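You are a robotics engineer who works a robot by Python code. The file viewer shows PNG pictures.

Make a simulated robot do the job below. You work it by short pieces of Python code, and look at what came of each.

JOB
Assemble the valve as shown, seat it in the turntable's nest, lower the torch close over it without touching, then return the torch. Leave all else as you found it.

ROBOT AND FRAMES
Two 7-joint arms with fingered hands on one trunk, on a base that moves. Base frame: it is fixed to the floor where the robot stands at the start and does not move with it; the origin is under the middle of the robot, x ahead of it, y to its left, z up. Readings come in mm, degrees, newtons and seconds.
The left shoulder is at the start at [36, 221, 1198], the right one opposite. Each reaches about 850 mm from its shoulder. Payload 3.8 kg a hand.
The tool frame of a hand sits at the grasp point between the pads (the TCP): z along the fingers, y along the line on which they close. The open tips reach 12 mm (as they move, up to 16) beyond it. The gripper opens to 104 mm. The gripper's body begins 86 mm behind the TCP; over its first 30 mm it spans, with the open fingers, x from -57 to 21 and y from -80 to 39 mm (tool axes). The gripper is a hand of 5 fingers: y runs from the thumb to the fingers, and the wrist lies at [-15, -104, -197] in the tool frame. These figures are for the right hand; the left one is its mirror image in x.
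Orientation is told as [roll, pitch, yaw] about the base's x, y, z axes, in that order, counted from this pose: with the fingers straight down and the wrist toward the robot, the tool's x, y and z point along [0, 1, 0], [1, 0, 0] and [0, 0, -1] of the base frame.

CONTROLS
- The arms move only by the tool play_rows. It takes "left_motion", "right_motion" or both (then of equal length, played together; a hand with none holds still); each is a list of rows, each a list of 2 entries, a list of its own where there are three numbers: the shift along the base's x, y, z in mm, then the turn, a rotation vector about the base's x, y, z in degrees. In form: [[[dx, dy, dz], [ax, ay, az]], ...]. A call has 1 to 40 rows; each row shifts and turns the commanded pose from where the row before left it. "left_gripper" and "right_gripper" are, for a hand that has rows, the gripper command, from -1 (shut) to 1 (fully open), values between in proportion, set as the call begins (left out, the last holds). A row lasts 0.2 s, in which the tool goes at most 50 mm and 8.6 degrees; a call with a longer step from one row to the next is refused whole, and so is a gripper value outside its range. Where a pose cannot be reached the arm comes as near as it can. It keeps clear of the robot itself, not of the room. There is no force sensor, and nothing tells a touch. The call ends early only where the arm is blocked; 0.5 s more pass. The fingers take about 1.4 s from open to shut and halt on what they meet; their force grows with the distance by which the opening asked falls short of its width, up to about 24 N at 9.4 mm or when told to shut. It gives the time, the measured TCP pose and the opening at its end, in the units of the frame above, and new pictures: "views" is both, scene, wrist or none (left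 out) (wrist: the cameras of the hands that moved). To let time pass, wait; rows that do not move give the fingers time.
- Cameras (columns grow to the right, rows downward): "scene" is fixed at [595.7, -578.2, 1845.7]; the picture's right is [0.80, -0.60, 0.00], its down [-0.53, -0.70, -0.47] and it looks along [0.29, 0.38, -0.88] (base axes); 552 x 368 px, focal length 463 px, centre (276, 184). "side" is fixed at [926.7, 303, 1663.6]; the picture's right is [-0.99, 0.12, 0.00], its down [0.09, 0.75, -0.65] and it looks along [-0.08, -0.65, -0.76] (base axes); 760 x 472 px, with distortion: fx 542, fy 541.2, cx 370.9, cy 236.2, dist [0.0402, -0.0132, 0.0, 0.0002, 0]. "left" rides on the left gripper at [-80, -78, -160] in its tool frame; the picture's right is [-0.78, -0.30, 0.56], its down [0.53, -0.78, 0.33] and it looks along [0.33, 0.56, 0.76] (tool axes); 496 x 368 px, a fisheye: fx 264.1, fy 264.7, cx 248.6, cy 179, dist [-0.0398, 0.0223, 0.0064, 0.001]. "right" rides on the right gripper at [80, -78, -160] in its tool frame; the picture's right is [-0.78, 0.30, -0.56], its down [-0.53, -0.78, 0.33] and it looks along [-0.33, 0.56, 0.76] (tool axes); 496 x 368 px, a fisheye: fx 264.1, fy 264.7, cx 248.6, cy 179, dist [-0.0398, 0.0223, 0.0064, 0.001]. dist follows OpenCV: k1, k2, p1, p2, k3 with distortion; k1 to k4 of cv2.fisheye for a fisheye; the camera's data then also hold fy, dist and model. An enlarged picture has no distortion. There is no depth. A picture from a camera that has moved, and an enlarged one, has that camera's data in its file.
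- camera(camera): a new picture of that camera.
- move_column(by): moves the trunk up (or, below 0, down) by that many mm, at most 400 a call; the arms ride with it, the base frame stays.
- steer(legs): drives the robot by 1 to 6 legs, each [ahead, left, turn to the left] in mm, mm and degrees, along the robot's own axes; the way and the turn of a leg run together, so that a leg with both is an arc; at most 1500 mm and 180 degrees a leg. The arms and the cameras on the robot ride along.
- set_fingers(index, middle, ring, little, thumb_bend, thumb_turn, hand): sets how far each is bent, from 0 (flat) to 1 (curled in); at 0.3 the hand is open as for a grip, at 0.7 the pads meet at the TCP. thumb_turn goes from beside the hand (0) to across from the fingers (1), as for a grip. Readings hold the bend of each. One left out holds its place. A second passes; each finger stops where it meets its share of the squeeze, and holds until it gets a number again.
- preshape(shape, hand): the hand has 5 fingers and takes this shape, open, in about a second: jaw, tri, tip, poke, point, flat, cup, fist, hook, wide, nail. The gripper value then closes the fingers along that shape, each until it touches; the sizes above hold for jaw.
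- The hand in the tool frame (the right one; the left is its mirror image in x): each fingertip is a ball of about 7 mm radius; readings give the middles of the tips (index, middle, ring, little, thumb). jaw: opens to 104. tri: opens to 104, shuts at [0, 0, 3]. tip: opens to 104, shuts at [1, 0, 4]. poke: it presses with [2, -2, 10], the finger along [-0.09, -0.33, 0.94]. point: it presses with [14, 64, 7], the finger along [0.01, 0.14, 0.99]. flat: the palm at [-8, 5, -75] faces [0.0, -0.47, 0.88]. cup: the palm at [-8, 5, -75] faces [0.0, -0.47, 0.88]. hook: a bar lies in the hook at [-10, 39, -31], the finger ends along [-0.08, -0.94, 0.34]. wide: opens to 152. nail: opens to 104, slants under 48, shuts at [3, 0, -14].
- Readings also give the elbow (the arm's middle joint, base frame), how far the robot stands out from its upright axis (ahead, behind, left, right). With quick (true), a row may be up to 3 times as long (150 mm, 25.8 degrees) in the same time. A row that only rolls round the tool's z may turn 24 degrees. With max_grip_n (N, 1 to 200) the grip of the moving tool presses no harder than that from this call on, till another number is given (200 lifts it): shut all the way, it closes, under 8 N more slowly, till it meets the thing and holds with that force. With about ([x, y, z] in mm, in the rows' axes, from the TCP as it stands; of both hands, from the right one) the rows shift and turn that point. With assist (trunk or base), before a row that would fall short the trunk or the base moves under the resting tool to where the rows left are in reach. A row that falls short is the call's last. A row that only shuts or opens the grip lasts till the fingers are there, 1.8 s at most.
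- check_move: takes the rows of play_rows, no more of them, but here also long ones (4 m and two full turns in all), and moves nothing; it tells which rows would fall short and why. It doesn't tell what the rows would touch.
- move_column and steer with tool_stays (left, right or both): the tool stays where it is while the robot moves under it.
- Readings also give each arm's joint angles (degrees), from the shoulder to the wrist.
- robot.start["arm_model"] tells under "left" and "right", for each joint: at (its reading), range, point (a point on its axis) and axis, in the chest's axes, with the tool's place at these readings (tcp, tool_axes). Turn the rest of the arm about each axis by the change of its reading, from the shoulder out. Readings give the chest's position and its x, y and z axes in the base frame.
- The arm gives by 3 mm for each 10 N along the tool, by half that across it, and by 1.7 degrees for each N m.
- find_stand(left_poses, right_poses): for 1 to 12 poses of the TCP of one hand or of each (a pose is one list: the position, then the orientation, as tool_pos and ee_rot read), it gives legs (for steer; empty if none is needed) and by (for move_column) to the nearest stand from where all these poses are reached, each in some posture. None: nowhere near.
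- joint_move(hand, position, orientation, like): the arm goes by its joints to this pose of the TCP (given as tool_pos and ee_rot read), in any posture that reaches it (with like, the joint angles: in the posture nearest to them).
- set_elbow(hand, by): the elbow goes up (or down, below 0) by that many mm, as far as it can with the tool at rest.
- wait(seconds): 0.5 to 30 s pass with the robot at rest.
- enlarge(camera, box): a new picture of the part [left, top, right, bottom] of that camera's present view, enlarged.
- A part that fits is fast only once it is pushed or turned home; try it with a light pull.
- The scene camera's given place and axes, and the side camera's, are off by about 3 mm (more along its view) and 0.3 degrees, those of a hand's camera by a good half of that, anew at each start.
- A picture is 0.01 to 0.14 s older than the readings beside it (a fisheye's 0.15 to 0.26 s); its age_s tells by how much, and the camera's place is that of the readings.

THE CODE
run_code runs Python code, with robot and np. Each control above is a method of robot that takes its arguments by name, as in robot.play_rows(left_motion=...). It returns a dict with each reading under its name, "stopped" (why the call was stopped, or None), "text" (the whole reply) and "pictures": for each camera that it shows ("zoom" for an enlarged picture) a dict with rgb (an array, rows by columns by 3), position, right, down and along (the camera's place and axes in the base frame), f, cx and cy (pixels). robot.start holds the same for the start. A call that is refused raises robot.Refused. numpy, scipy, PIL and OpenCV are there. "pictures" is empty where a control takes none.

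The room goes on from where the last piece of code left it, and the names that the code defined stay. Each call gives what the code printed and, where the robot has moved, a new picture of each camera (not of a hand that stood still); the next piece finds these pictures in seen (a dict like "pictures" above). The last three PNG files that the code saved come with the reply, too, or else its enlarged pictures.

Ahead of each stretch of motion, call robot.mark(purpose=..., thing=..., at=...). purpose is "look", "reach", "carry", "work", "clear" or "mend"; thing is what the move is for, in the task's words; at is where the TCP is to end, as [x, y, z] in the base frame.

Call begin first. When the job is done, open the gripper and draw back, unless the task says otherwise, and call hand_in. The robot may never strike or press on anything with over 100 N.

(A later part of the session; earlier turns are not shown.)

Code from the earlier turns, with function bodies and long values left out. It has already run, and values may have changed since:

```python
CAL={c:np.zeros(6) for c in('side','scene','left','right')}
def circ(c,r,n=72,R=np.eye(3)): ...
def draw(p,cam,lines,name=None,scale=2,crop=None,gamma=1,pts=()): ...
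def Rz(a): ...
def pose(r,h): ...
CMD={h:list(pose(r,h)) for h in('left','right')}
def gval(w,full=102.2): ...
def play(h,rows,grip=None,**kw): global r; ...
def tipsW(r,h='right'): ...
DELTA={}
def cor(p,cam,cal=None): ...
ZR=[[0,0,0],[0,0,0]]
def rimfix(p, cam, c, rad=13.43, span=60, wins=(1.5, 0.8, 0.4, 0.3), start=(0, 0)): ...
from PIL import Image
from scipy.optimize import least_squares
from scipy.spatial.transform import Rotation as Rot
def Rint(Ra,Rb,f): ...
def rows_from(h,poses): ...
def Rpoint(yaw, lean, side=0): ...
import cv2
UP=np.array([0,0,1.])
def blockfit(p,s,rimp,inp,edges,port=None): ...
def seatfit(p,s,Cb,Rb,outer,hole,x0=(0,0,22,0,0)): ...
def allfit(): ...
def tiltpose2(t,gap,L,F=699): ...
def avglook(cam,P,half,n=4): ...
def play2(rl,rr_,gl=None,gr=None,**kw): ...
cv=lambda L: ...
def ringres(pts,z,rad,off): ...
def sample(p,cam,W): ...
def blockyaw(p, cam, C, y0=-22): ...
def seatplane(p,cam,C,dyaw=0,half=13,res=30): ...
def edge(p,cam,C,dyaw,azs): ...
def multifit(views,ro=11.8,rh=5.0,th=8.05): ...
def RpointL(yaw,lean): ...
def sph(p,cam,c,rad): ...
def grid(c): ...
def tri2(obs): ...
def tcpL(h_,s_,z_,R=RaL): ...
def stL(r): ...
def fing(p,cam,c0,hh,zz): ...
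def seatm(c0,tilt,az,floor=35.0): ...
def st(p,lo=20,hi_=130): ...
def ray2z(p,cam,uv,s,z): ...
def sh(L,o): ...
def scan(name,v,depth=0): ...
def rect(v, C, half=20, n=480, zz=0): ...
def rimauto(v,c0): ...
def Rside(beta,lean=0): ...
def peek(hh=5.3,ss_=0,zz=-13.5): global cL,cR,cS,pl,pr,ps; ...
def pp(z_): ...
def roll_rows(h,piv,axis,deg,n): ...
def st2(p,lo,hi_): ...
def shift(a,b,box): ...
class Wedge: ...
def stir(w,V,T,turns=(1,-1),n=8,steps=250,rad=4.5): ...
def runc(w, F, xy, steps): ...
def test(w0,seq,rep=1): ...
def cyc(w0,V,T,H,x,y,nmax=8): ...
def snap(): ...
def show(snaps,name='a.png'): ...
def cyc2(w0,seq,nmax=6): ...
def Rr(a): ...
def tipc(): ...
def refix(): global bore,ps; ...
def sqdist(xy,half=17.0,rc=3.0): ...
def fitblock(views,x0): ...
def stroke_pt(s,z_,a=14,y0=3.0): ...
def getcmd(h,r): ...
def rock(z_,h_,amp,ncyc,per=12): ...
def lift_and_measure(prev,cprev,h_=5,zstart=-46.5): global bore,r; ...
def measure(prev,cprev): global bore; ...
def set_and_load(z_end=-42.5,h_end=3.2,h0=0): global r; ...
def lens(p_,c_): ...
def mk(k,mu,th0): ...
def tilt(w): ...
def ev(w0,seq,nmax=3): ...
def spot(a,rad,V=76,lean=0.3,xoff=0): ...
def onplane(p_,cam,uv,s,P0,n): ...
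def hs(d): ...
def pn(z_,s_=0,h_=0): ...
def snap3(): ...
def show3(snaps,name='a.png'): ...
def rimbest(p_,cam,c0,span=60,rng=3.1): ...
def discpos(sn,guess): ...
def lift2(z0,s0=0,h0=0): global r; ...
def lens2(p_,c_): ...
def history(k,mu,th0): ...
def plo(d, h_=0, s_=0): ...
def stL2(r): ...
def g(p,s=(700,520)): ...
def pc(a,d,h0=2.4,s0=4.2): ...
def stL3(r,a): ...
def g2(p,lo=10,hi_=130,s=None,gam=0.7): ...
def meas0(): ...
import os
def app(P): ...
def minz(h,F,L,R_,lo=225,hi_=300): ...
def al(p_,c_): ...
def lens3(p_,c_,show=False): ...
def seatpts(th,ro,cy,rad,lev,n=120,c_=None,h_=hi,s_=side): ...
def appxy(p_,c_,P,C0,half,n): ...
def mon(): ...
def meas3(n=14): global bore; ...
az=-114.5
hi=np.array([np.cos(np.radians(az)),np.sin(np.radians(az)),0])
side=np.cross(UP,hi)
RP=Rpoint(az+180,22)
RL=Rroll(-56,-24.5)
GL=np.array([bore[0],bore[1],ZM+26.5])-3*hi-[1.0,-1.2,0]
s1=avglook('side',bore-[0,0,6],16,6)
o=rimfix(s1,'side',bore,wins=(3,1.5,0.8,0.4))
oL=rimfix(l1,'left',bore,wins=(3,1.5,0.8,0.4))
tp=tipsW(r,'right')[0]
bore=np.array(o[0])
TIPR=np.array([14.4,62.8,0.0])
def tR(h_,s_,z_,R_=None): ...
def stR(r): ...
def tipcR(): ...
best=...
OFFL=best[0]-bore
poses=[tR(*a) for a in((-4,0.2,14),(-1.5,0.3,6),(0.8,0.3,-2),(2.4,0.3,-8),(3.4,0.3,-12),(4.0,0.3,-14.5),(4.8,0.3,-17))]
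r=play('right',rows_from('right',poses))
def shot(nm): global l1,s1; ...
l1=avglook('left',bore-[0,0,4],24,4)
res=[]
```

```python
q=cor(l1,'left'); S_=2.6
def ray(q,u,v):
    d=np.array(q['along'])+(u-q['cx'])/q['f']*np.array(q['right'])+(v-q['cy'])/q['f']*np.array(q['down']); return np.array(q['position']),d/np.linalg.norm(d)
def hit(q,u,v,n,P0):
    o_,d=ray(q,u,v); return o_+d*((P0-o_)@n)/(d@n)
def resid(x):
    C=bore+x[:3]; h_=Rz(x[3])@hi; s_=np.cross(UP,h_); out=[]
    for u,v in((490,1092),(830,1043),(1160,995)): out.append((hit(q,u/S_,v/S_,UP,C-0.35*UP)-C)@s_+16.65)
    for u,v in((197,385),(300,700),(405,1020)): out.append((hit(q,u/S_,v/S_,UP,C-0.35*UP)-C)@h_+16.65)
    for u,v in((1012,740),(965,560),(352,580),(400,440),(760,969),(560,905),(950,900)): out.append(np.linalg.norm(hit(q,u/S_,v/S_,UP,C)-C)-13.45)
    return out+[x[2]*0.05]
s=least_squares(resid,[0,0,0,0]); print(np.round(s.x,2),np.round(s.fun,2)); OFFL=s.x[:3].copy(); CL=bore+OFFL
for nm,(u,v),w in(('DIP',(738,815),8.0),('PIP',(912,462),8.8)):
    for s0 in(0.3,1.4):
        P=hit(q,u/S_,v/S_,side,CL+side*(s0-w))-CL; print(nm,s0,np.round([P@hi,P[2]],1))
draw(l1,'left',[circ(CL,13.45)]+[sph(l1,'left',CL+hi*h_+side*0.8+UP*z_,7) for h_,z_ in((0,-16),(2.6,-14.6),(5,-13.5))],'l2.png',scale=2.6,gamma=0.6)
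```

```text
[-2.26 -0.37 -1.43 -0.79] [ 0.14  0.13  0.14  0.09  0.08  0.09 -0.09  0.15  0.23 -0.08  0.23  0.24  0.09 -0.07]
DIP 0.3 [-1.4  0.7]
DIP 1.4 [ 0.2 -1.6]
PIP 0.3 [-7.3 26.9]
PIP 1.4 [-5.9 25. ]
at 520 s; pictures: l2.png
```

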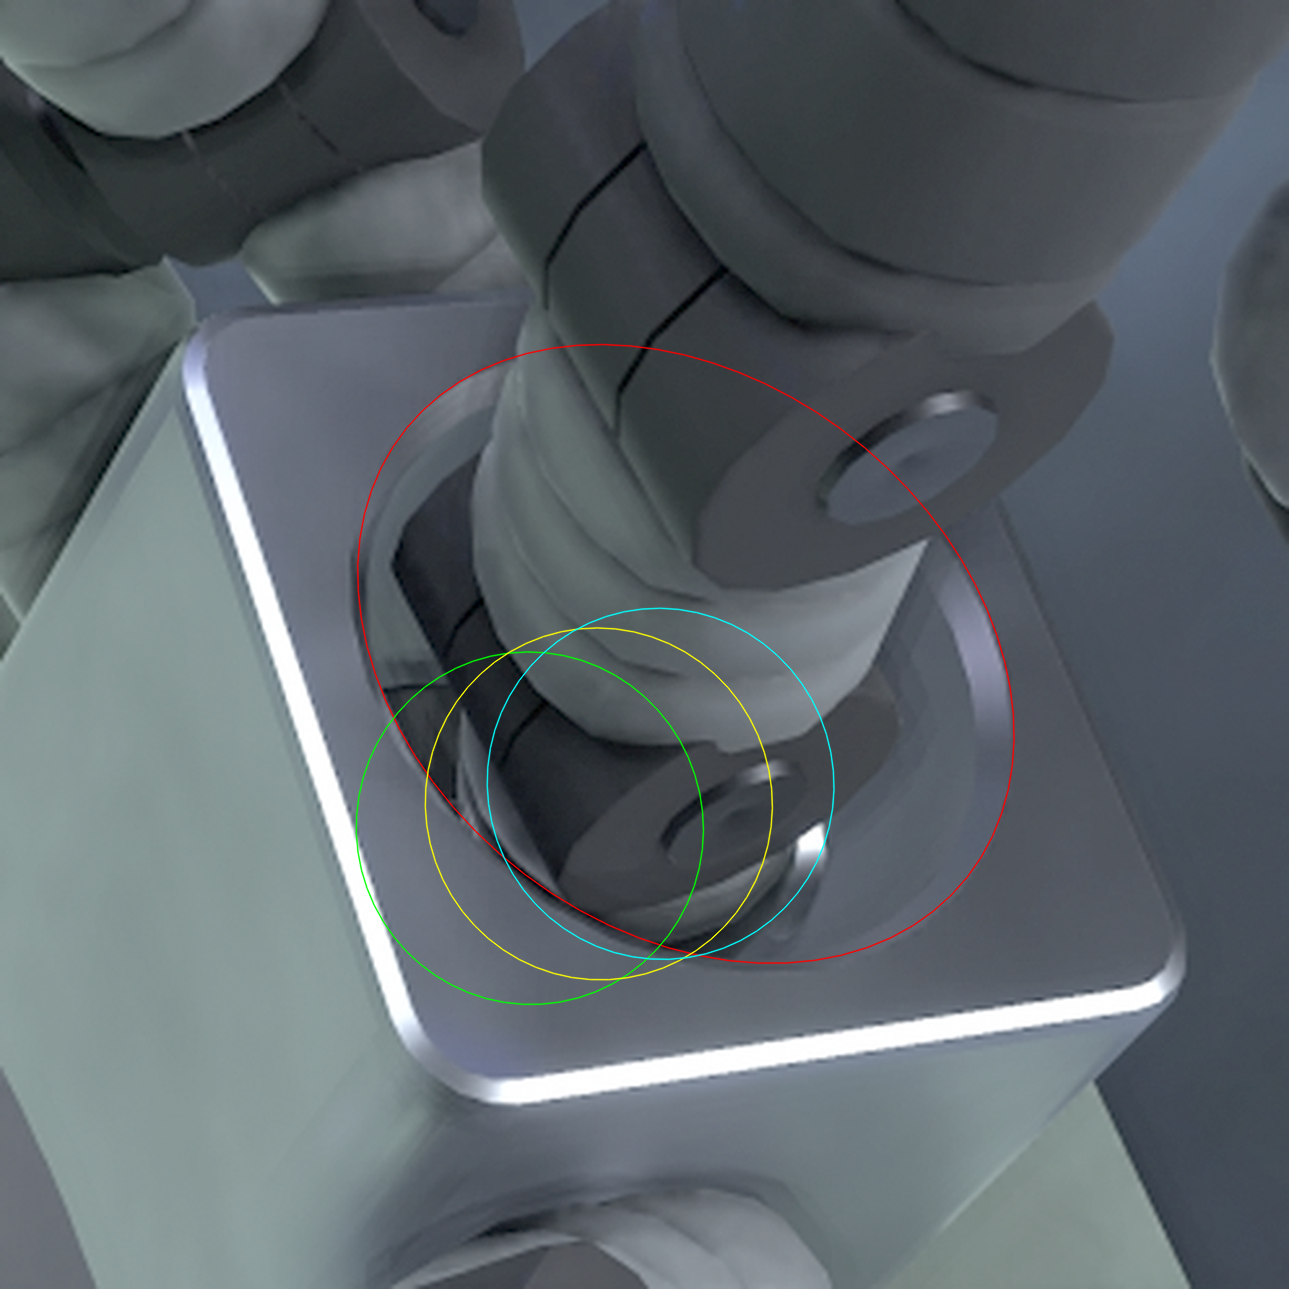

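```python
GAM=np.radians(21); T0=np.array([5.3,0.0,-15.3])
def pP(d,a=0,s_=0,h_=0):
    Q=Rot.from_rotvec(np.radians(a)*hi).as_matrix(); R_=Q@Rpoint(az+180,22+10*min(1,max(0,d)/26))
    t=bore+hi*(T0[0]+h_)+side*(T0[1]+s_)+UP*T0[2]+Q@(d*(hi*np.sin(GAM)-UP*np.cos(GAM)))
    return (t-R_@TIPR,R_)
poses=[pP(d) for d in(4,8,12,16,19,21,22)]
print(robot.check_move(right_motion=rows_from('right',poses+[pP(30),pP(30,8,6),pP(30,-8,-6)]))['text'][:300])
robot.mark(purpose='mend',thing='tilted seat in the valve block',at=[float(v) for v in pP(30)[0]])
r=play('right',rows_from('right',poses)); stR(r); shot('p1.png')
```

```text
every row is in reach
right fingertips at the last pose, as now bent (base frame): [[642.0, -248.0, 802.0], [668.0, -277.0, 887.0], [683.0, -282.0, 890.0], [695.0, -285.0, 893.0], [641.0, -254.0, 843.0]]
t 521.5 stop None | cmd [ 644.64 -300.21  848.72] [-0.61 38.51 65.45] | read [ 650.4 -292.9  860.8] [-0.4, 34.3, 66.0] gap 95.9
 tips [[13.8, 59.0, 0.7], [-9.6, -6.9, -57.0], [-25.6, -9.4, -62.5], [-37.2, -10.5, -67.0], [17.9, 31.4, -25.9]] q [42.0, 41.9, -66.4, 93.0, 56.5, -78.2, -41.5]
 defl hi/side/z [-9.   2.2 12.1] rot [-0.2  4.2  0.4] | tip [  5.    2.3 -18.4] [13.8, 59.0, 0.7] | F on seat [ 32. -15. -39.] tot 53 | left [660.1, -233.1, 828.5] None
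at 521 s; pictures: scene, right, side, p1.png
```

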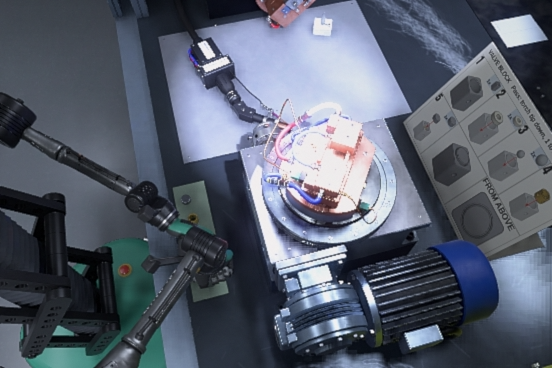

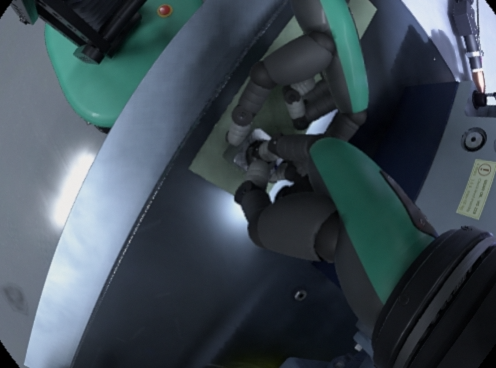

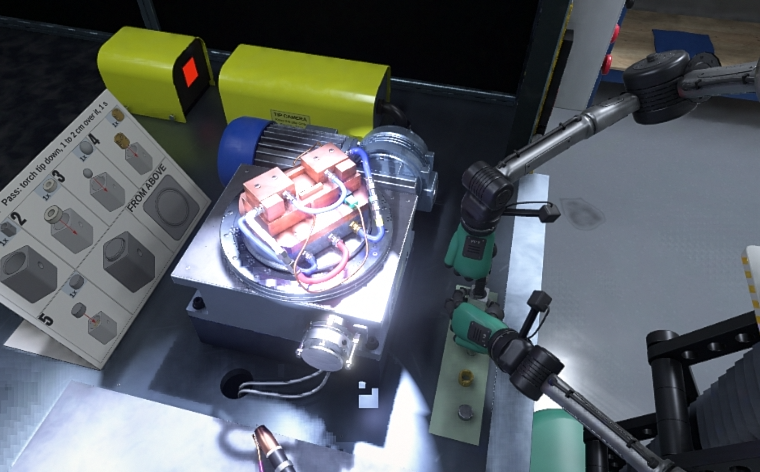

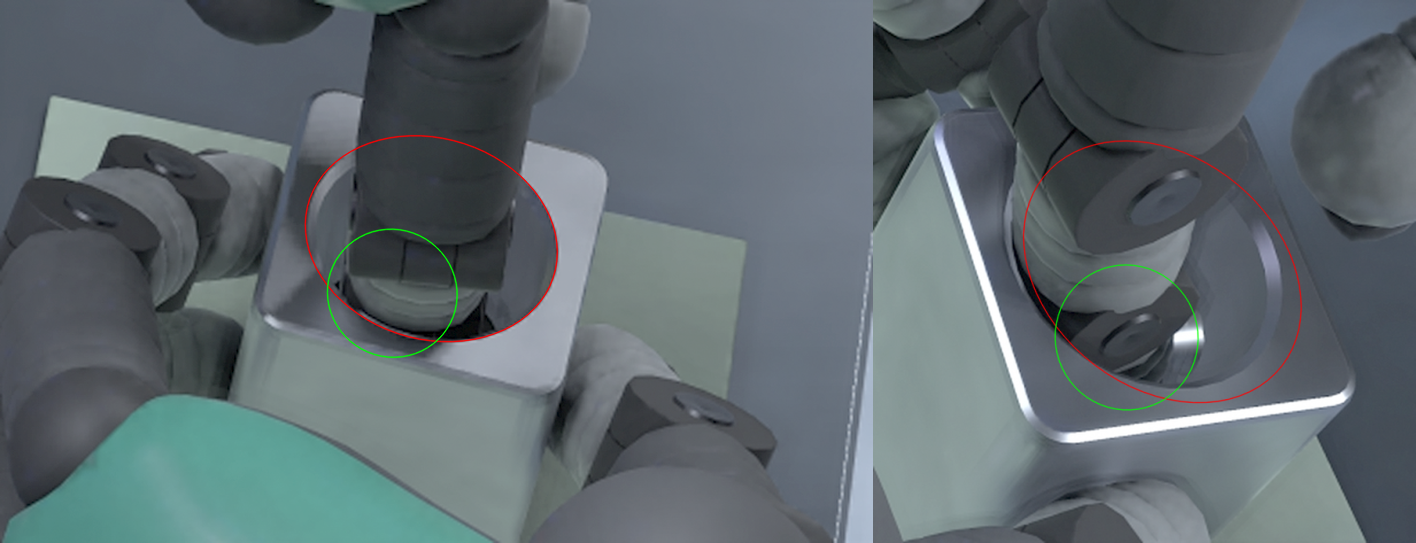

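```python
BOXL=[236,186,306,256]
def lcam(n=3):
    acc=[robot.enlarge(camera='left',box=BOXL)['pictures']['zoom'] for i in range(n)]
    p=dict(acc[0]); p['rgb']=np.mean([x['rgb'] for x in acc],0).astype(np.uint8); return p
l1=lcam(4); Image.fromarray(g2(l1,0,170,2.6)).save('l3.png')
rr=avglook('right',bore-[0,0,2],24,3); Image.fromarray(g2(rr,0,170,2)).save('r3.png')
```

```text
at 521 s; pictures: l3.png, r3.png
```

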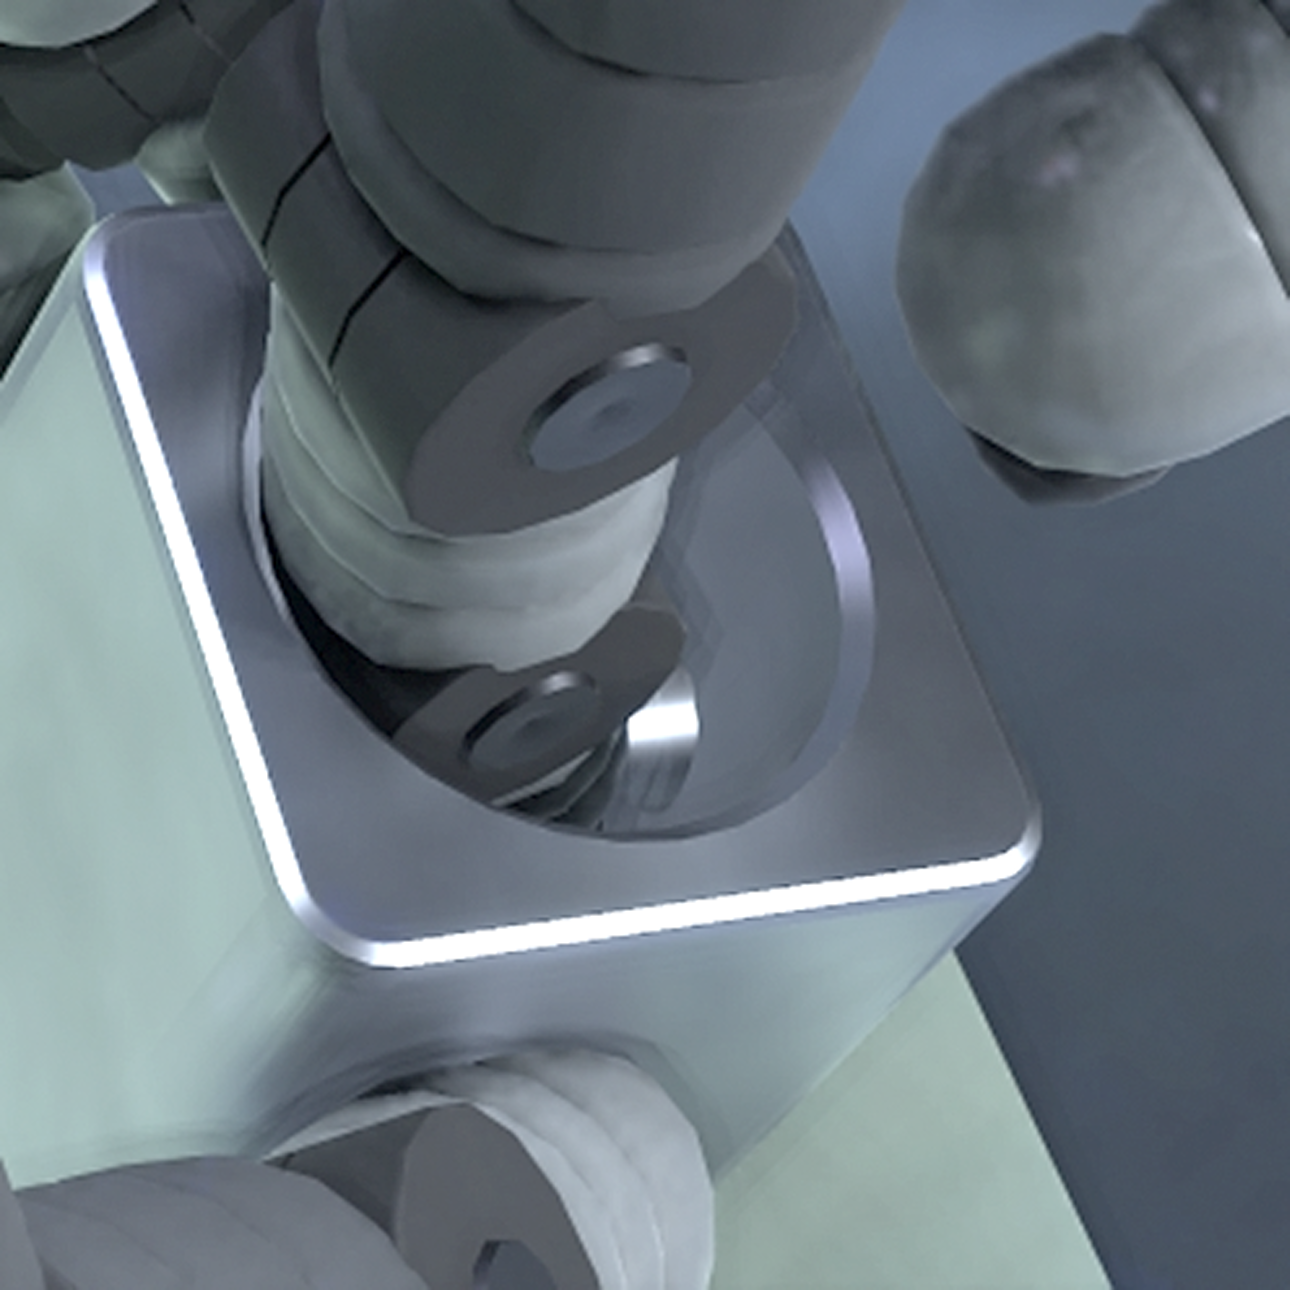

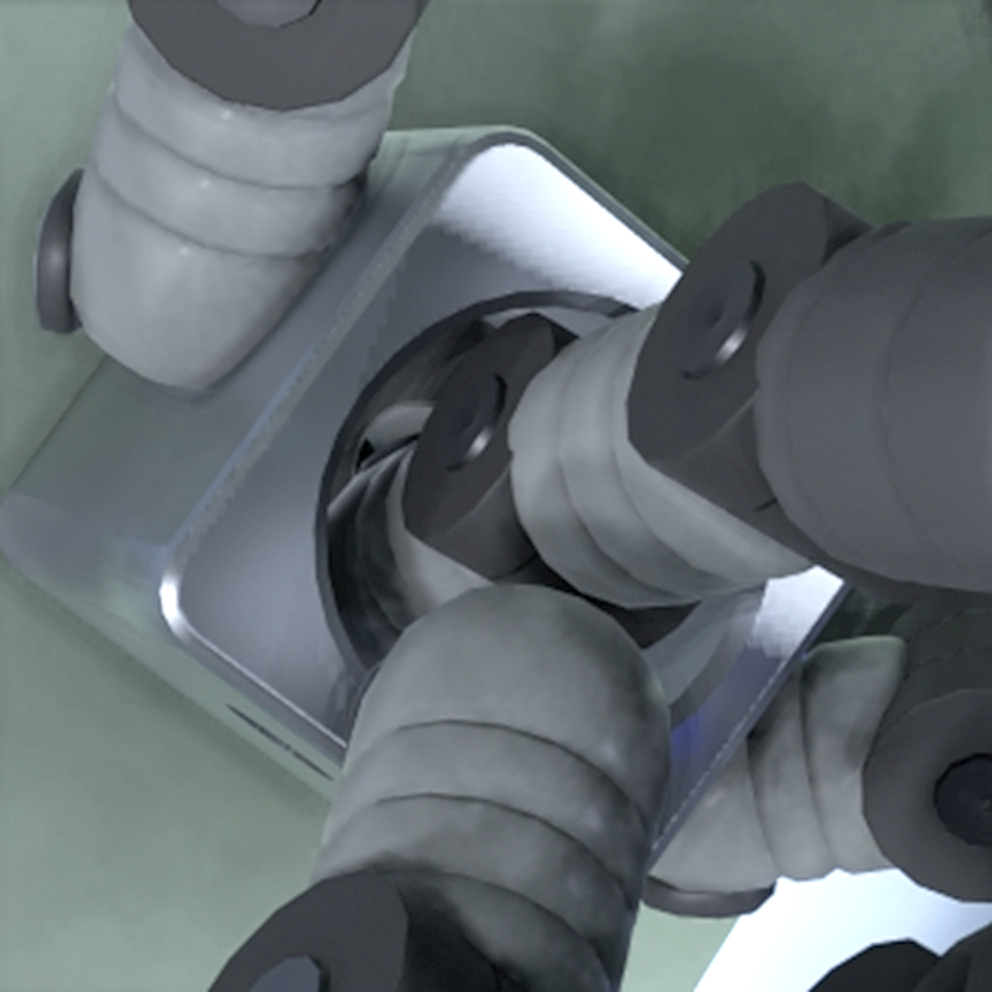

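```python
def anchor(p,cam,S_,edges,rim,x0=(0,0,0,0)):
    q=cor(p,cam)
    def resid(x):
        C=bore+x[:3]; h_=Rz(x[3])@hi; s_=np.cross(UP,h_); out=[]
        for nm,pts in edges.items():
            n={'h+':h_,'h-':-h_,'s+':s_,'s-':-s_}[nm]
            for u,v in pts: out.append((hit(q,u/S_,v/S_,UP,C-0.35*UP)-C)@n-16.55)
        for u,v in rim: out.append(np.linalg.norm(hit(q,u/S_,v/S_,UP,C)-C)-13.5)
        return out+[x[2]*0.08]
    s=least_squares(resid,x0); print(cam,np.round(s.x,2),np.round(s.fun,2)); return bore+s.x[:3],q
CRt,qr=anchor(rr,'right',2,{'h+':[(190,645),(335,752)],'s-':[(200,530),(330,340),(450,172)],'h-':[(560,162),(670,257)]},[(315,540),(345,415),(430,325),(530,290),(600,299),(345,655)])
CLt,ql=anchor(l1,'left',2.6,{'s-':[(400,955),(700,910),(1000,865)],'h-':[(100,300),(200,610),(290,880)]},[(875,620),(835,460),(245,470),(640,840),(400,750),(800,785)])
tp=tipsW(r,'right')[0]-CRt; print('tip',np.round([tp@hi,tp@side,tp[2]],1))
for nm,a,b in(('DIP',(475,425),(535,725)),('PIP',(718,318),(610,412))):
    o1,d1=ray(qr,a[0]/2,a[1]/2); o2,d2=ray(ql,b[0]/2.6,b[1]/2.6); o1=o1-CRt; o2=o2-CLt
    t=np.linalg.lstsq(np.c_[d1,-d2],o2-o1,rcond=None)[0]; P=(o1+t[0]*d1+o2+t[1]*d2)/2
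    print(nm,np.round([P@hi,P@side,P[2]],1),'miss',round(np.linalg.norm(o1+t[0]*d1-o2-t[1]*d2),2))
draw(rr,'right',[circ(CRt,13.5),sph(rr,'right',CRt+tp,7),seatpts(21,0,0,11.8,3.9,c_=CRt),seatpts(21,0,0,5.1,3.9,c_=CRt)],'r4.png',scale=2.4,gamma=0.55)
```

```text
right [ 0.92 -0.18 -1.07 -0.41] [ 0.    0.06 -0.14  0.03 -0.06  0.12 -0.09  0.02  0.17  0.1   0.07 -0.2  -0.17 -0.09]
left [-0.16  0.1  -1.26 -0.68] [-0.01 -0.06 -0.11 -0.12  0.   -0.01 -0.1   0.11 -0.    0.17  0.14 -0.02 -0.1 ]
tip [  5.3   1.4 -17.4]
DIP [-2.8 -6.6 -3. ] miss 0.54
PIP [-10.6  -6.9  21.3] miss 0.37
at 521 s; pictures: r4.png
```

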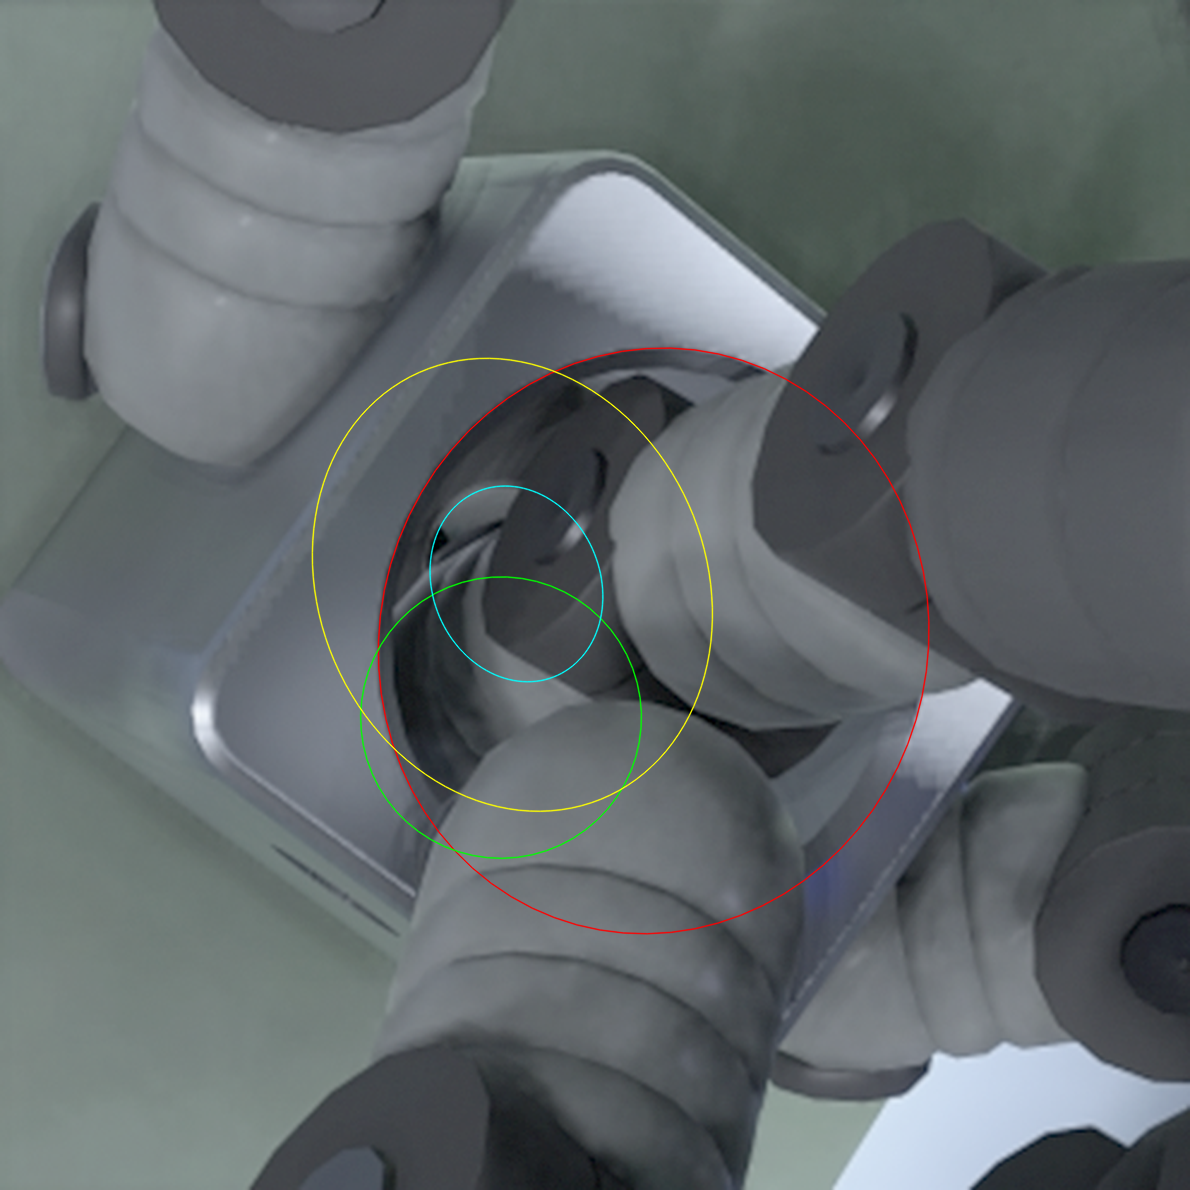

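```python
def pP(d,a=0,s_=0,h_=0):
    Q=Rot.from_rotvec(np.radians(a)*hi).as_matrix(); R_=Q@Rpoint(az+180,22+10*min(22,max(0,d))/26)
    t=bore+hi*(T0[0]+h_)+side*(T0[1]+s_)+UP*T0[2]+Q@(d*(hi*np.sin(GAM)-UP*np.cos(GAM)))
    return (t-R_@TIPR,R_)
def rockP(d0,d1,A,S,ncyc,per=10,s0=0.3,h0=0,h1=0):
    N=per*ncyc; out=[]
    for k in range(1,N+1):
        f=min(1,k/per); w=np.sin(2*np.pi*k/per)
        out.append(pP(d0+(d1-d0)*f,A*w,s0-S*w,h0+(h1-h0)*f))
    return out
poses=[pP(d,0,0.3) for d in(24.5,27,29)]+rockP(29,32,7,5,2)
r=play('right',rows_from('right',poses)); stR(r)
def shot2(nm):
    global l1,rr
    l1=lcam(2); rr=avglook('right',bore-[0,0,2],24,2)
    Image.fromarray(np.hstack([g2(l1,0,170,1.6),g2(rr,0,170,1.6)])).save(nm)
shot2('p2.png')
```

```text
t 523.8 stop stopped in row 10 (right hand): the arm was blocked; the commanded pose is now the measured one | cmd [ 643.43 -303.59  839.39] [-0.61 38.51 65.45] | read [ 651.7 -296.7  860.3] [0.4, 30.9, 68.0] gap 0.0
 tips [[12.1, 65.9, -1.4], [-9.6, -6.9, -57.0], [-25.6, -9.4, -62.5], [-37.2, -10.5, -67.0], [17.9, 31.4, -25.9]] q [41.1, 43.1, -64.6, 92.8, 59.8, -76.5, -45.5]
clock: 523.8
left_tool_pos: [661.0, -234.5, 828.4]
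left_ee_rot: [-55.8, 0.8, -25.3]
left_finger_gap: 26.2
left_shape: tri
left_bend: [0.59, 0.59, 1.0, 1.0, 0.58, 1.0]
left_fingertips: [[-8.0, 21.3, 4.6], [9.6, 21.5, 3.9], [24.7, -3.9, -64.8], [37.0, -5.8, -70.3], [-0.3, -20.5, 2.8]]
left_joint angles: [5.2, 6.7, -42.9, 77.9, 42.6, -17.4, 30.2]
left_elbow: [491.3, 240.2, 1032.4]
right_tool_pos: [651.7, -296.7, 860.3]
right_ee_rot: [0.4, 30.9, 68.0]
right_finger_gap: 0.0
right_shape: point
right_bend: [0.26, 1.0, 1.0, 1.0, 0.98, 0.87]
right_fingertips: [[12.1, 65.9, -1.4], [-9.6, -6.9, -57.0], [-25.6, -9.4, -62.5], [-37.2, -10.5, -67.0], [17.9, 31.4, -25.9]]
right_joint angles: [41.1, 43.1, -64.6, 92.8, 59.8, -76.5, -45.5]
right_elbow: [364.9, -394.2, 1152.0]
right joints allow a turn about the tool's z of: [190.0, -140.0]
trunk travel left (down, up): [-393.0, 64.0]
robot x, y, heading: [352.3, 45.2, -21.3]
stands out: [470.0, 373.0, 362.0, 480.0]
chest position: [327.4, 52.1, 1322.0]
chest axes: [[0.9304, -0.3662, -0.0115], [0.3663, 0.9305, 0.0011], [0.0103, -0.0053, 0.9999]]
stopped in row 10 (right hand): the arm was blocked; the commanded pose is now the measured one
 defl hi/side/z [-9.7  4.7 20.9] rot [-1.   7.6  2. ] | tip [ -0.6   4.7 -17.6] [12.1, 65.9, -1.4] | F on seat [ 26. -32. -74.] tot 85 | left [661.0, -234.5, 828.4] stopped in row 10 (right hand): the arm was blocked; the commanded pose is now the measured one
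at 524 s; pictures: scene, right, side, p2.png
```

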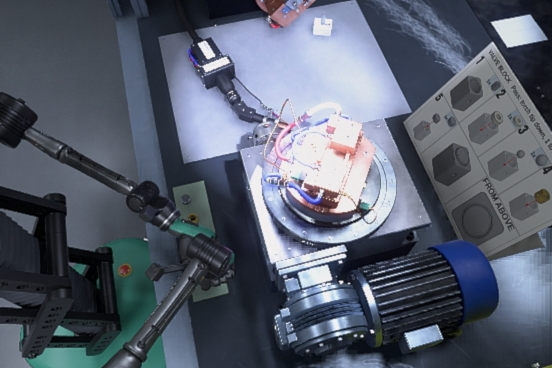

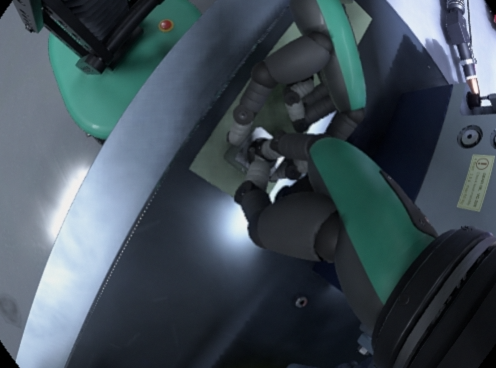

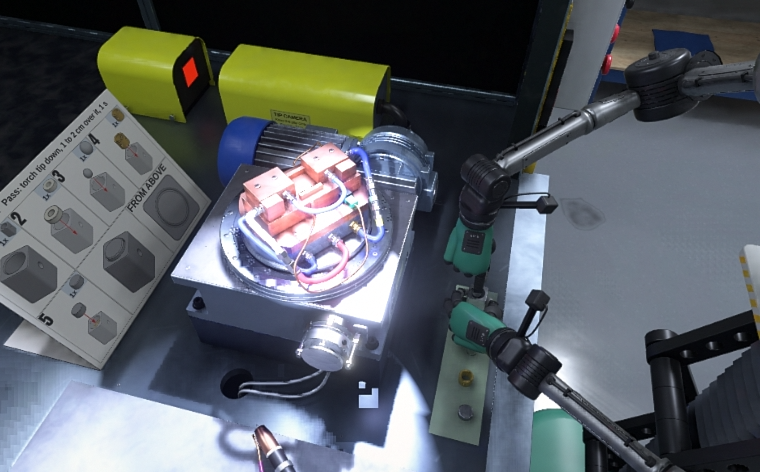

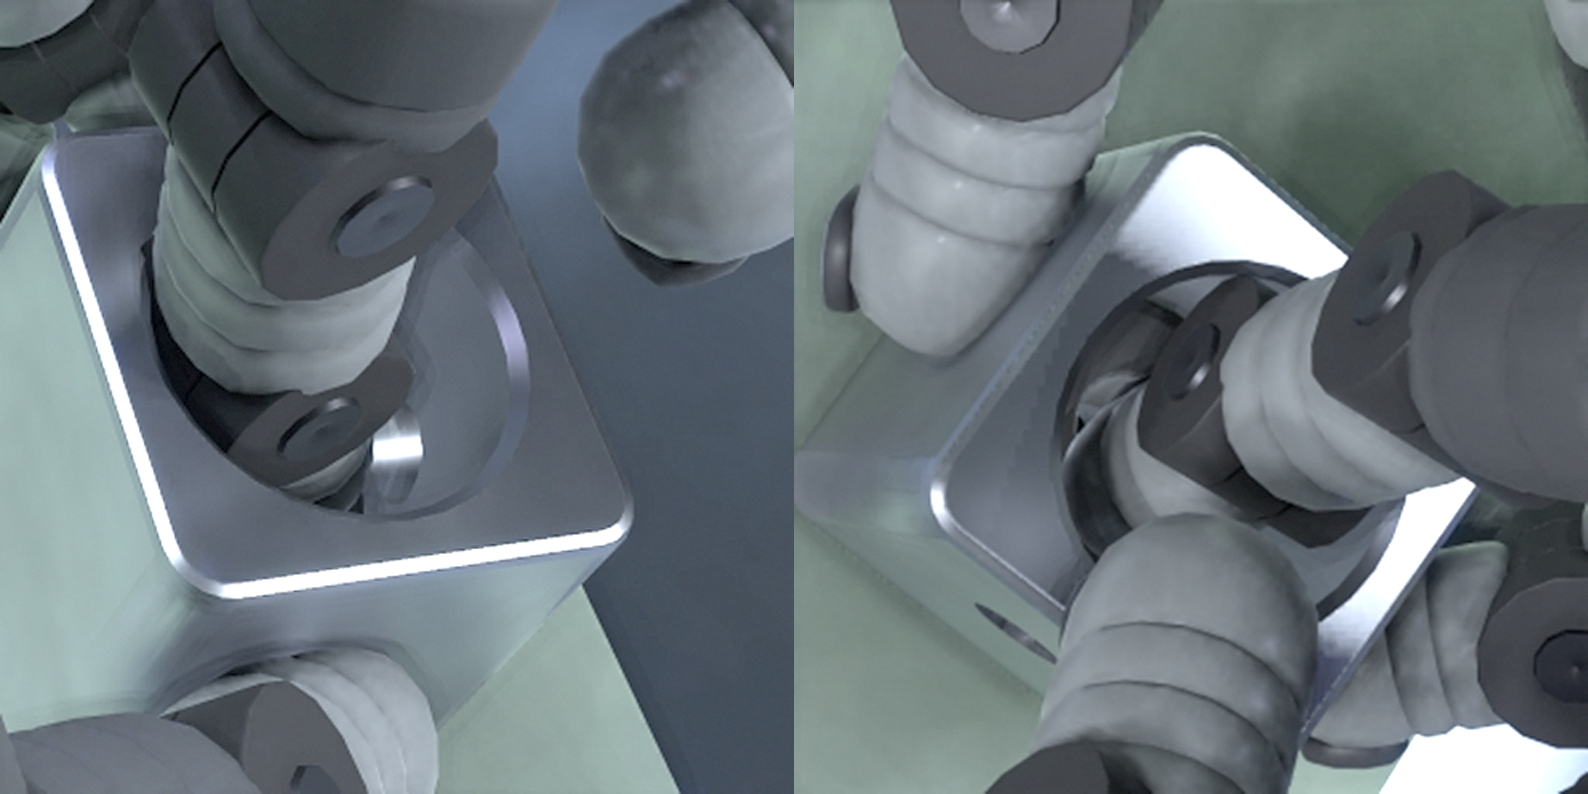

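```python
import shutil; shutil.copy('d2.png','ref_left.dat'); shutil.copy('d1.png','ref_side.dat')
def resetcmd(h):
    P_,R_=pose(r,h); CMD[h]=[P_.copy(),R_.copy()]
resetcmd('right'); print(tipcR(),CMD['left'][0])
def liftR(zt=19):
    global r
    t0=tipcR(); Rc=CMD['right'][1].copy(); poses=[]
    for f,tt in((0.1,(t0[0]-0.5,t0[1]-0.6,-11)),(0.35,(0.5,1.2,-4)),(0.6,(-1.5,0.8,5)),(0.85,(-4,0.6,14)),(1,(-5,0.6,zt))):
        poses.append(tR(*tt,Rint(Rc,RP,f)))
    robot.mark(purpose='mend',thing='tilted seat in the valve block',at=[float(v) for v in poses[-1][0]])
    r=play('right',rows_from('right',poses)); stR(r)
liftR()
def lport(n=4):
    acc=[robot.enlarge(camera='left',box=BOXL)['pictures']['zoom'] for i in range(n)]
    p=dict(acc[0]); p['rgb']=np.mean([x['rgb'] for x in acc],0).astype(np.uint8); return p
LP=[lport(6)]
ref=np.array(Image.open('ref_left.dat').convert('RGB'))
now=cv2.resize((np.clip(LP[0]['rgb']/255.,0,1)**0.6*255).astype(np.uint8),(992,992),interpolation=cv2.INTER_CUBIC)
Image.fromarray(np.hstack([ref,now])).save('cmpl.png')
```

```text
[  2.87   2.58 -17.2 ] [ 658.81 -234.48  828.9 ]
t 525.3 stop None | cmd [ 650.56 -288.68  895.92] [-0.6  30.05 65.45] | read [ 649.9 -286.4  893.5] [-0.6, 31.8, 64.8] gap 0.0
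 tips [[14.2, 63.6, -0.7], [-9.6, -6.9, -57.0], [-25.6, -9.4, -62.5], [-37.2, -10.5, -67.0], [17.9, 31.4, -25.9]] q [42.4, 44.6, -63.4, 98.8, 59.2, -80.7, -39.3]
 defl hi/side/z [-1.8 -1.5 -2.4] rot [-0.  -1.8 -0.7] | tip [-7.  -0.1 15.1] [14.2, 63.6, -0.7] | F on seat [14. 10. 13.] tot 22 | left [661.3, -233.4, 827.7] None
at 525 s; pictures: scene, right, side, cmpl.png
```

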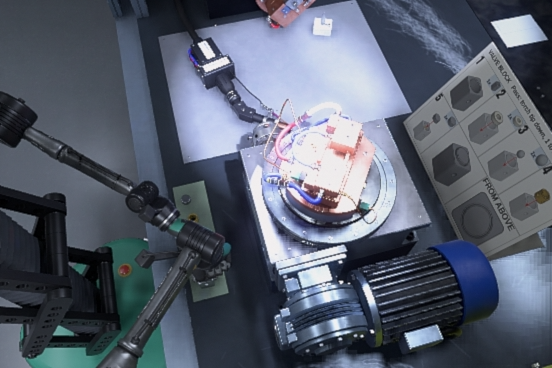

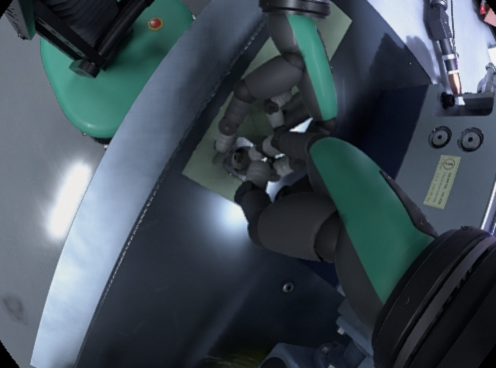

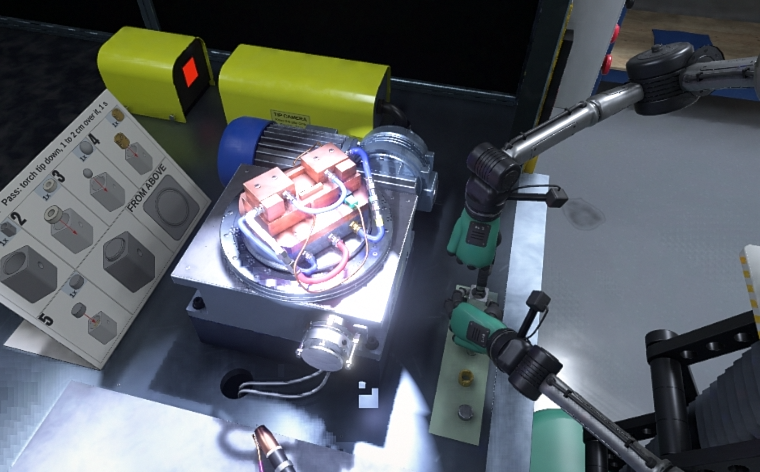

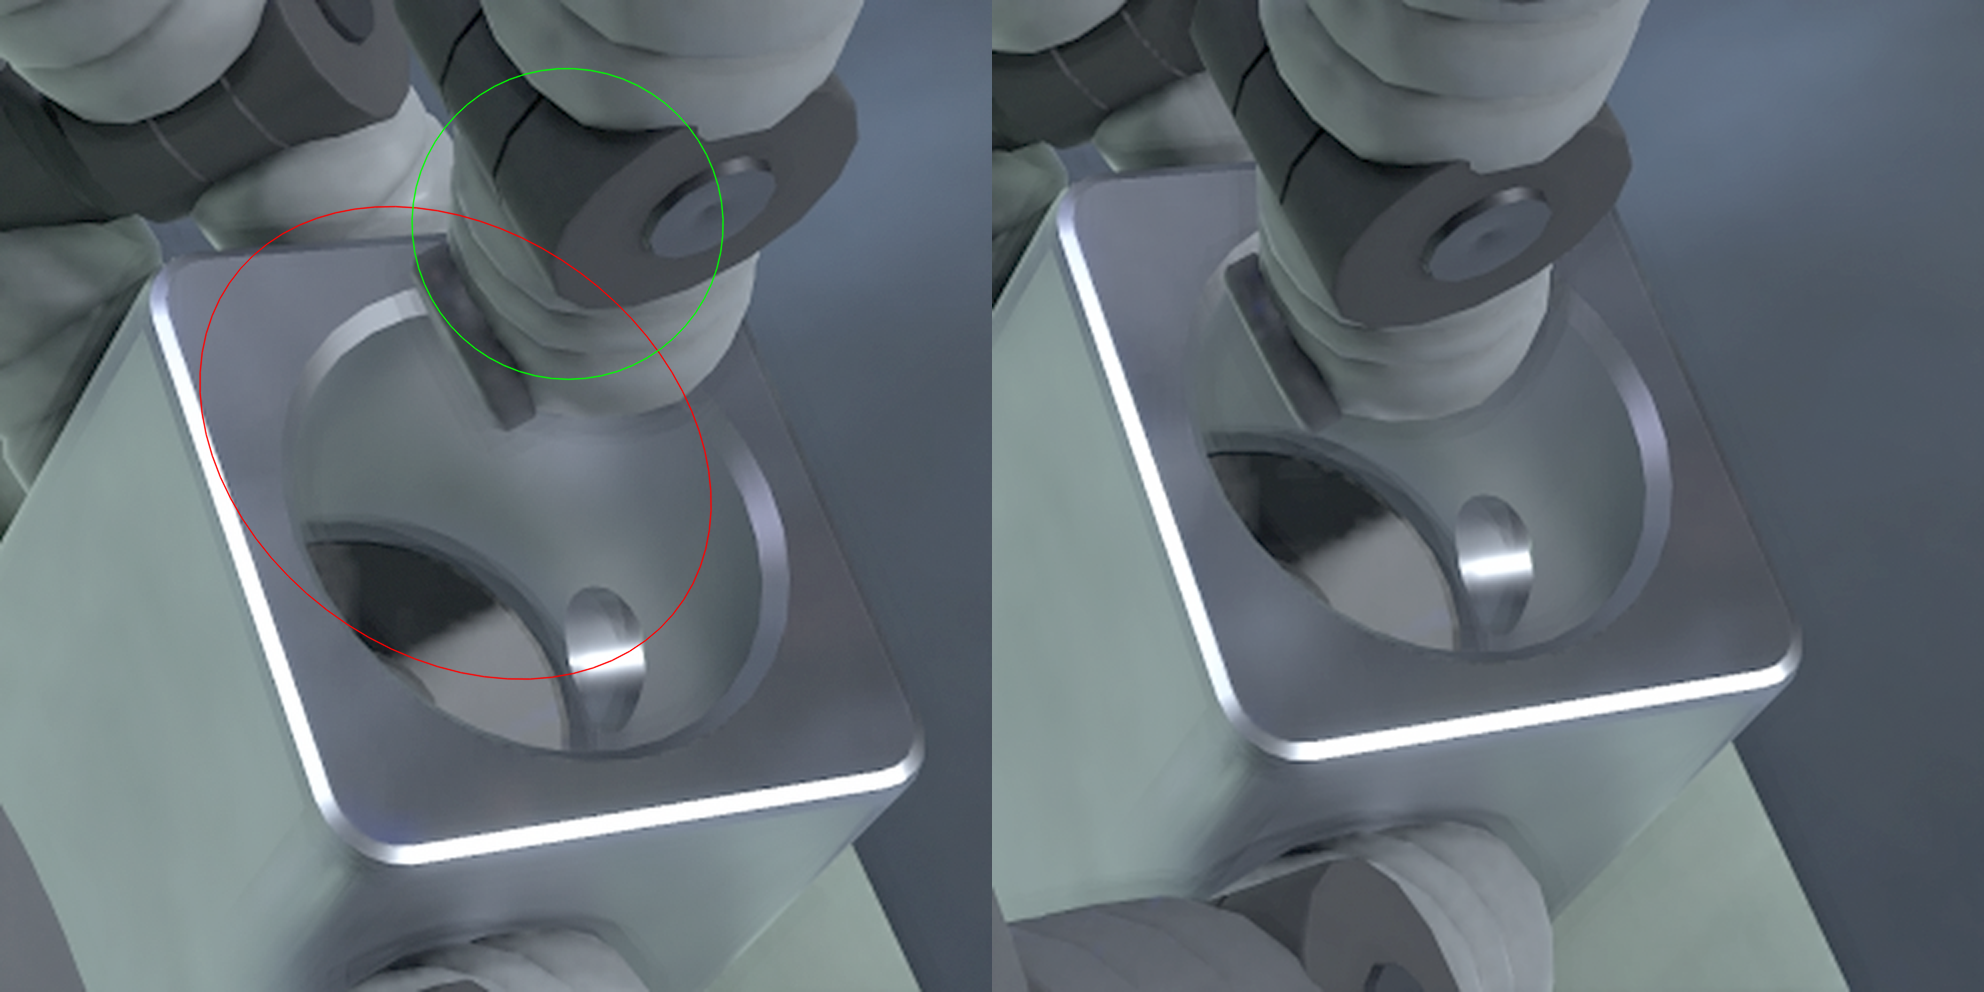

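```python
rr=avglook('right',bore-[0,0,8],24,8); Image.fromarray(g2(rr,0,150,2.6)).save('r5.png')
print(np.array(rr['position'])-bore, (np.array(rr['position'])-bore)@hi,(np.array(rr['position'])-bore)@side)
```

```text
[-73.99   2.02 224.76] 28.849026365440054 -68.16720164918674
at 525 s; pictures: r5.png
```

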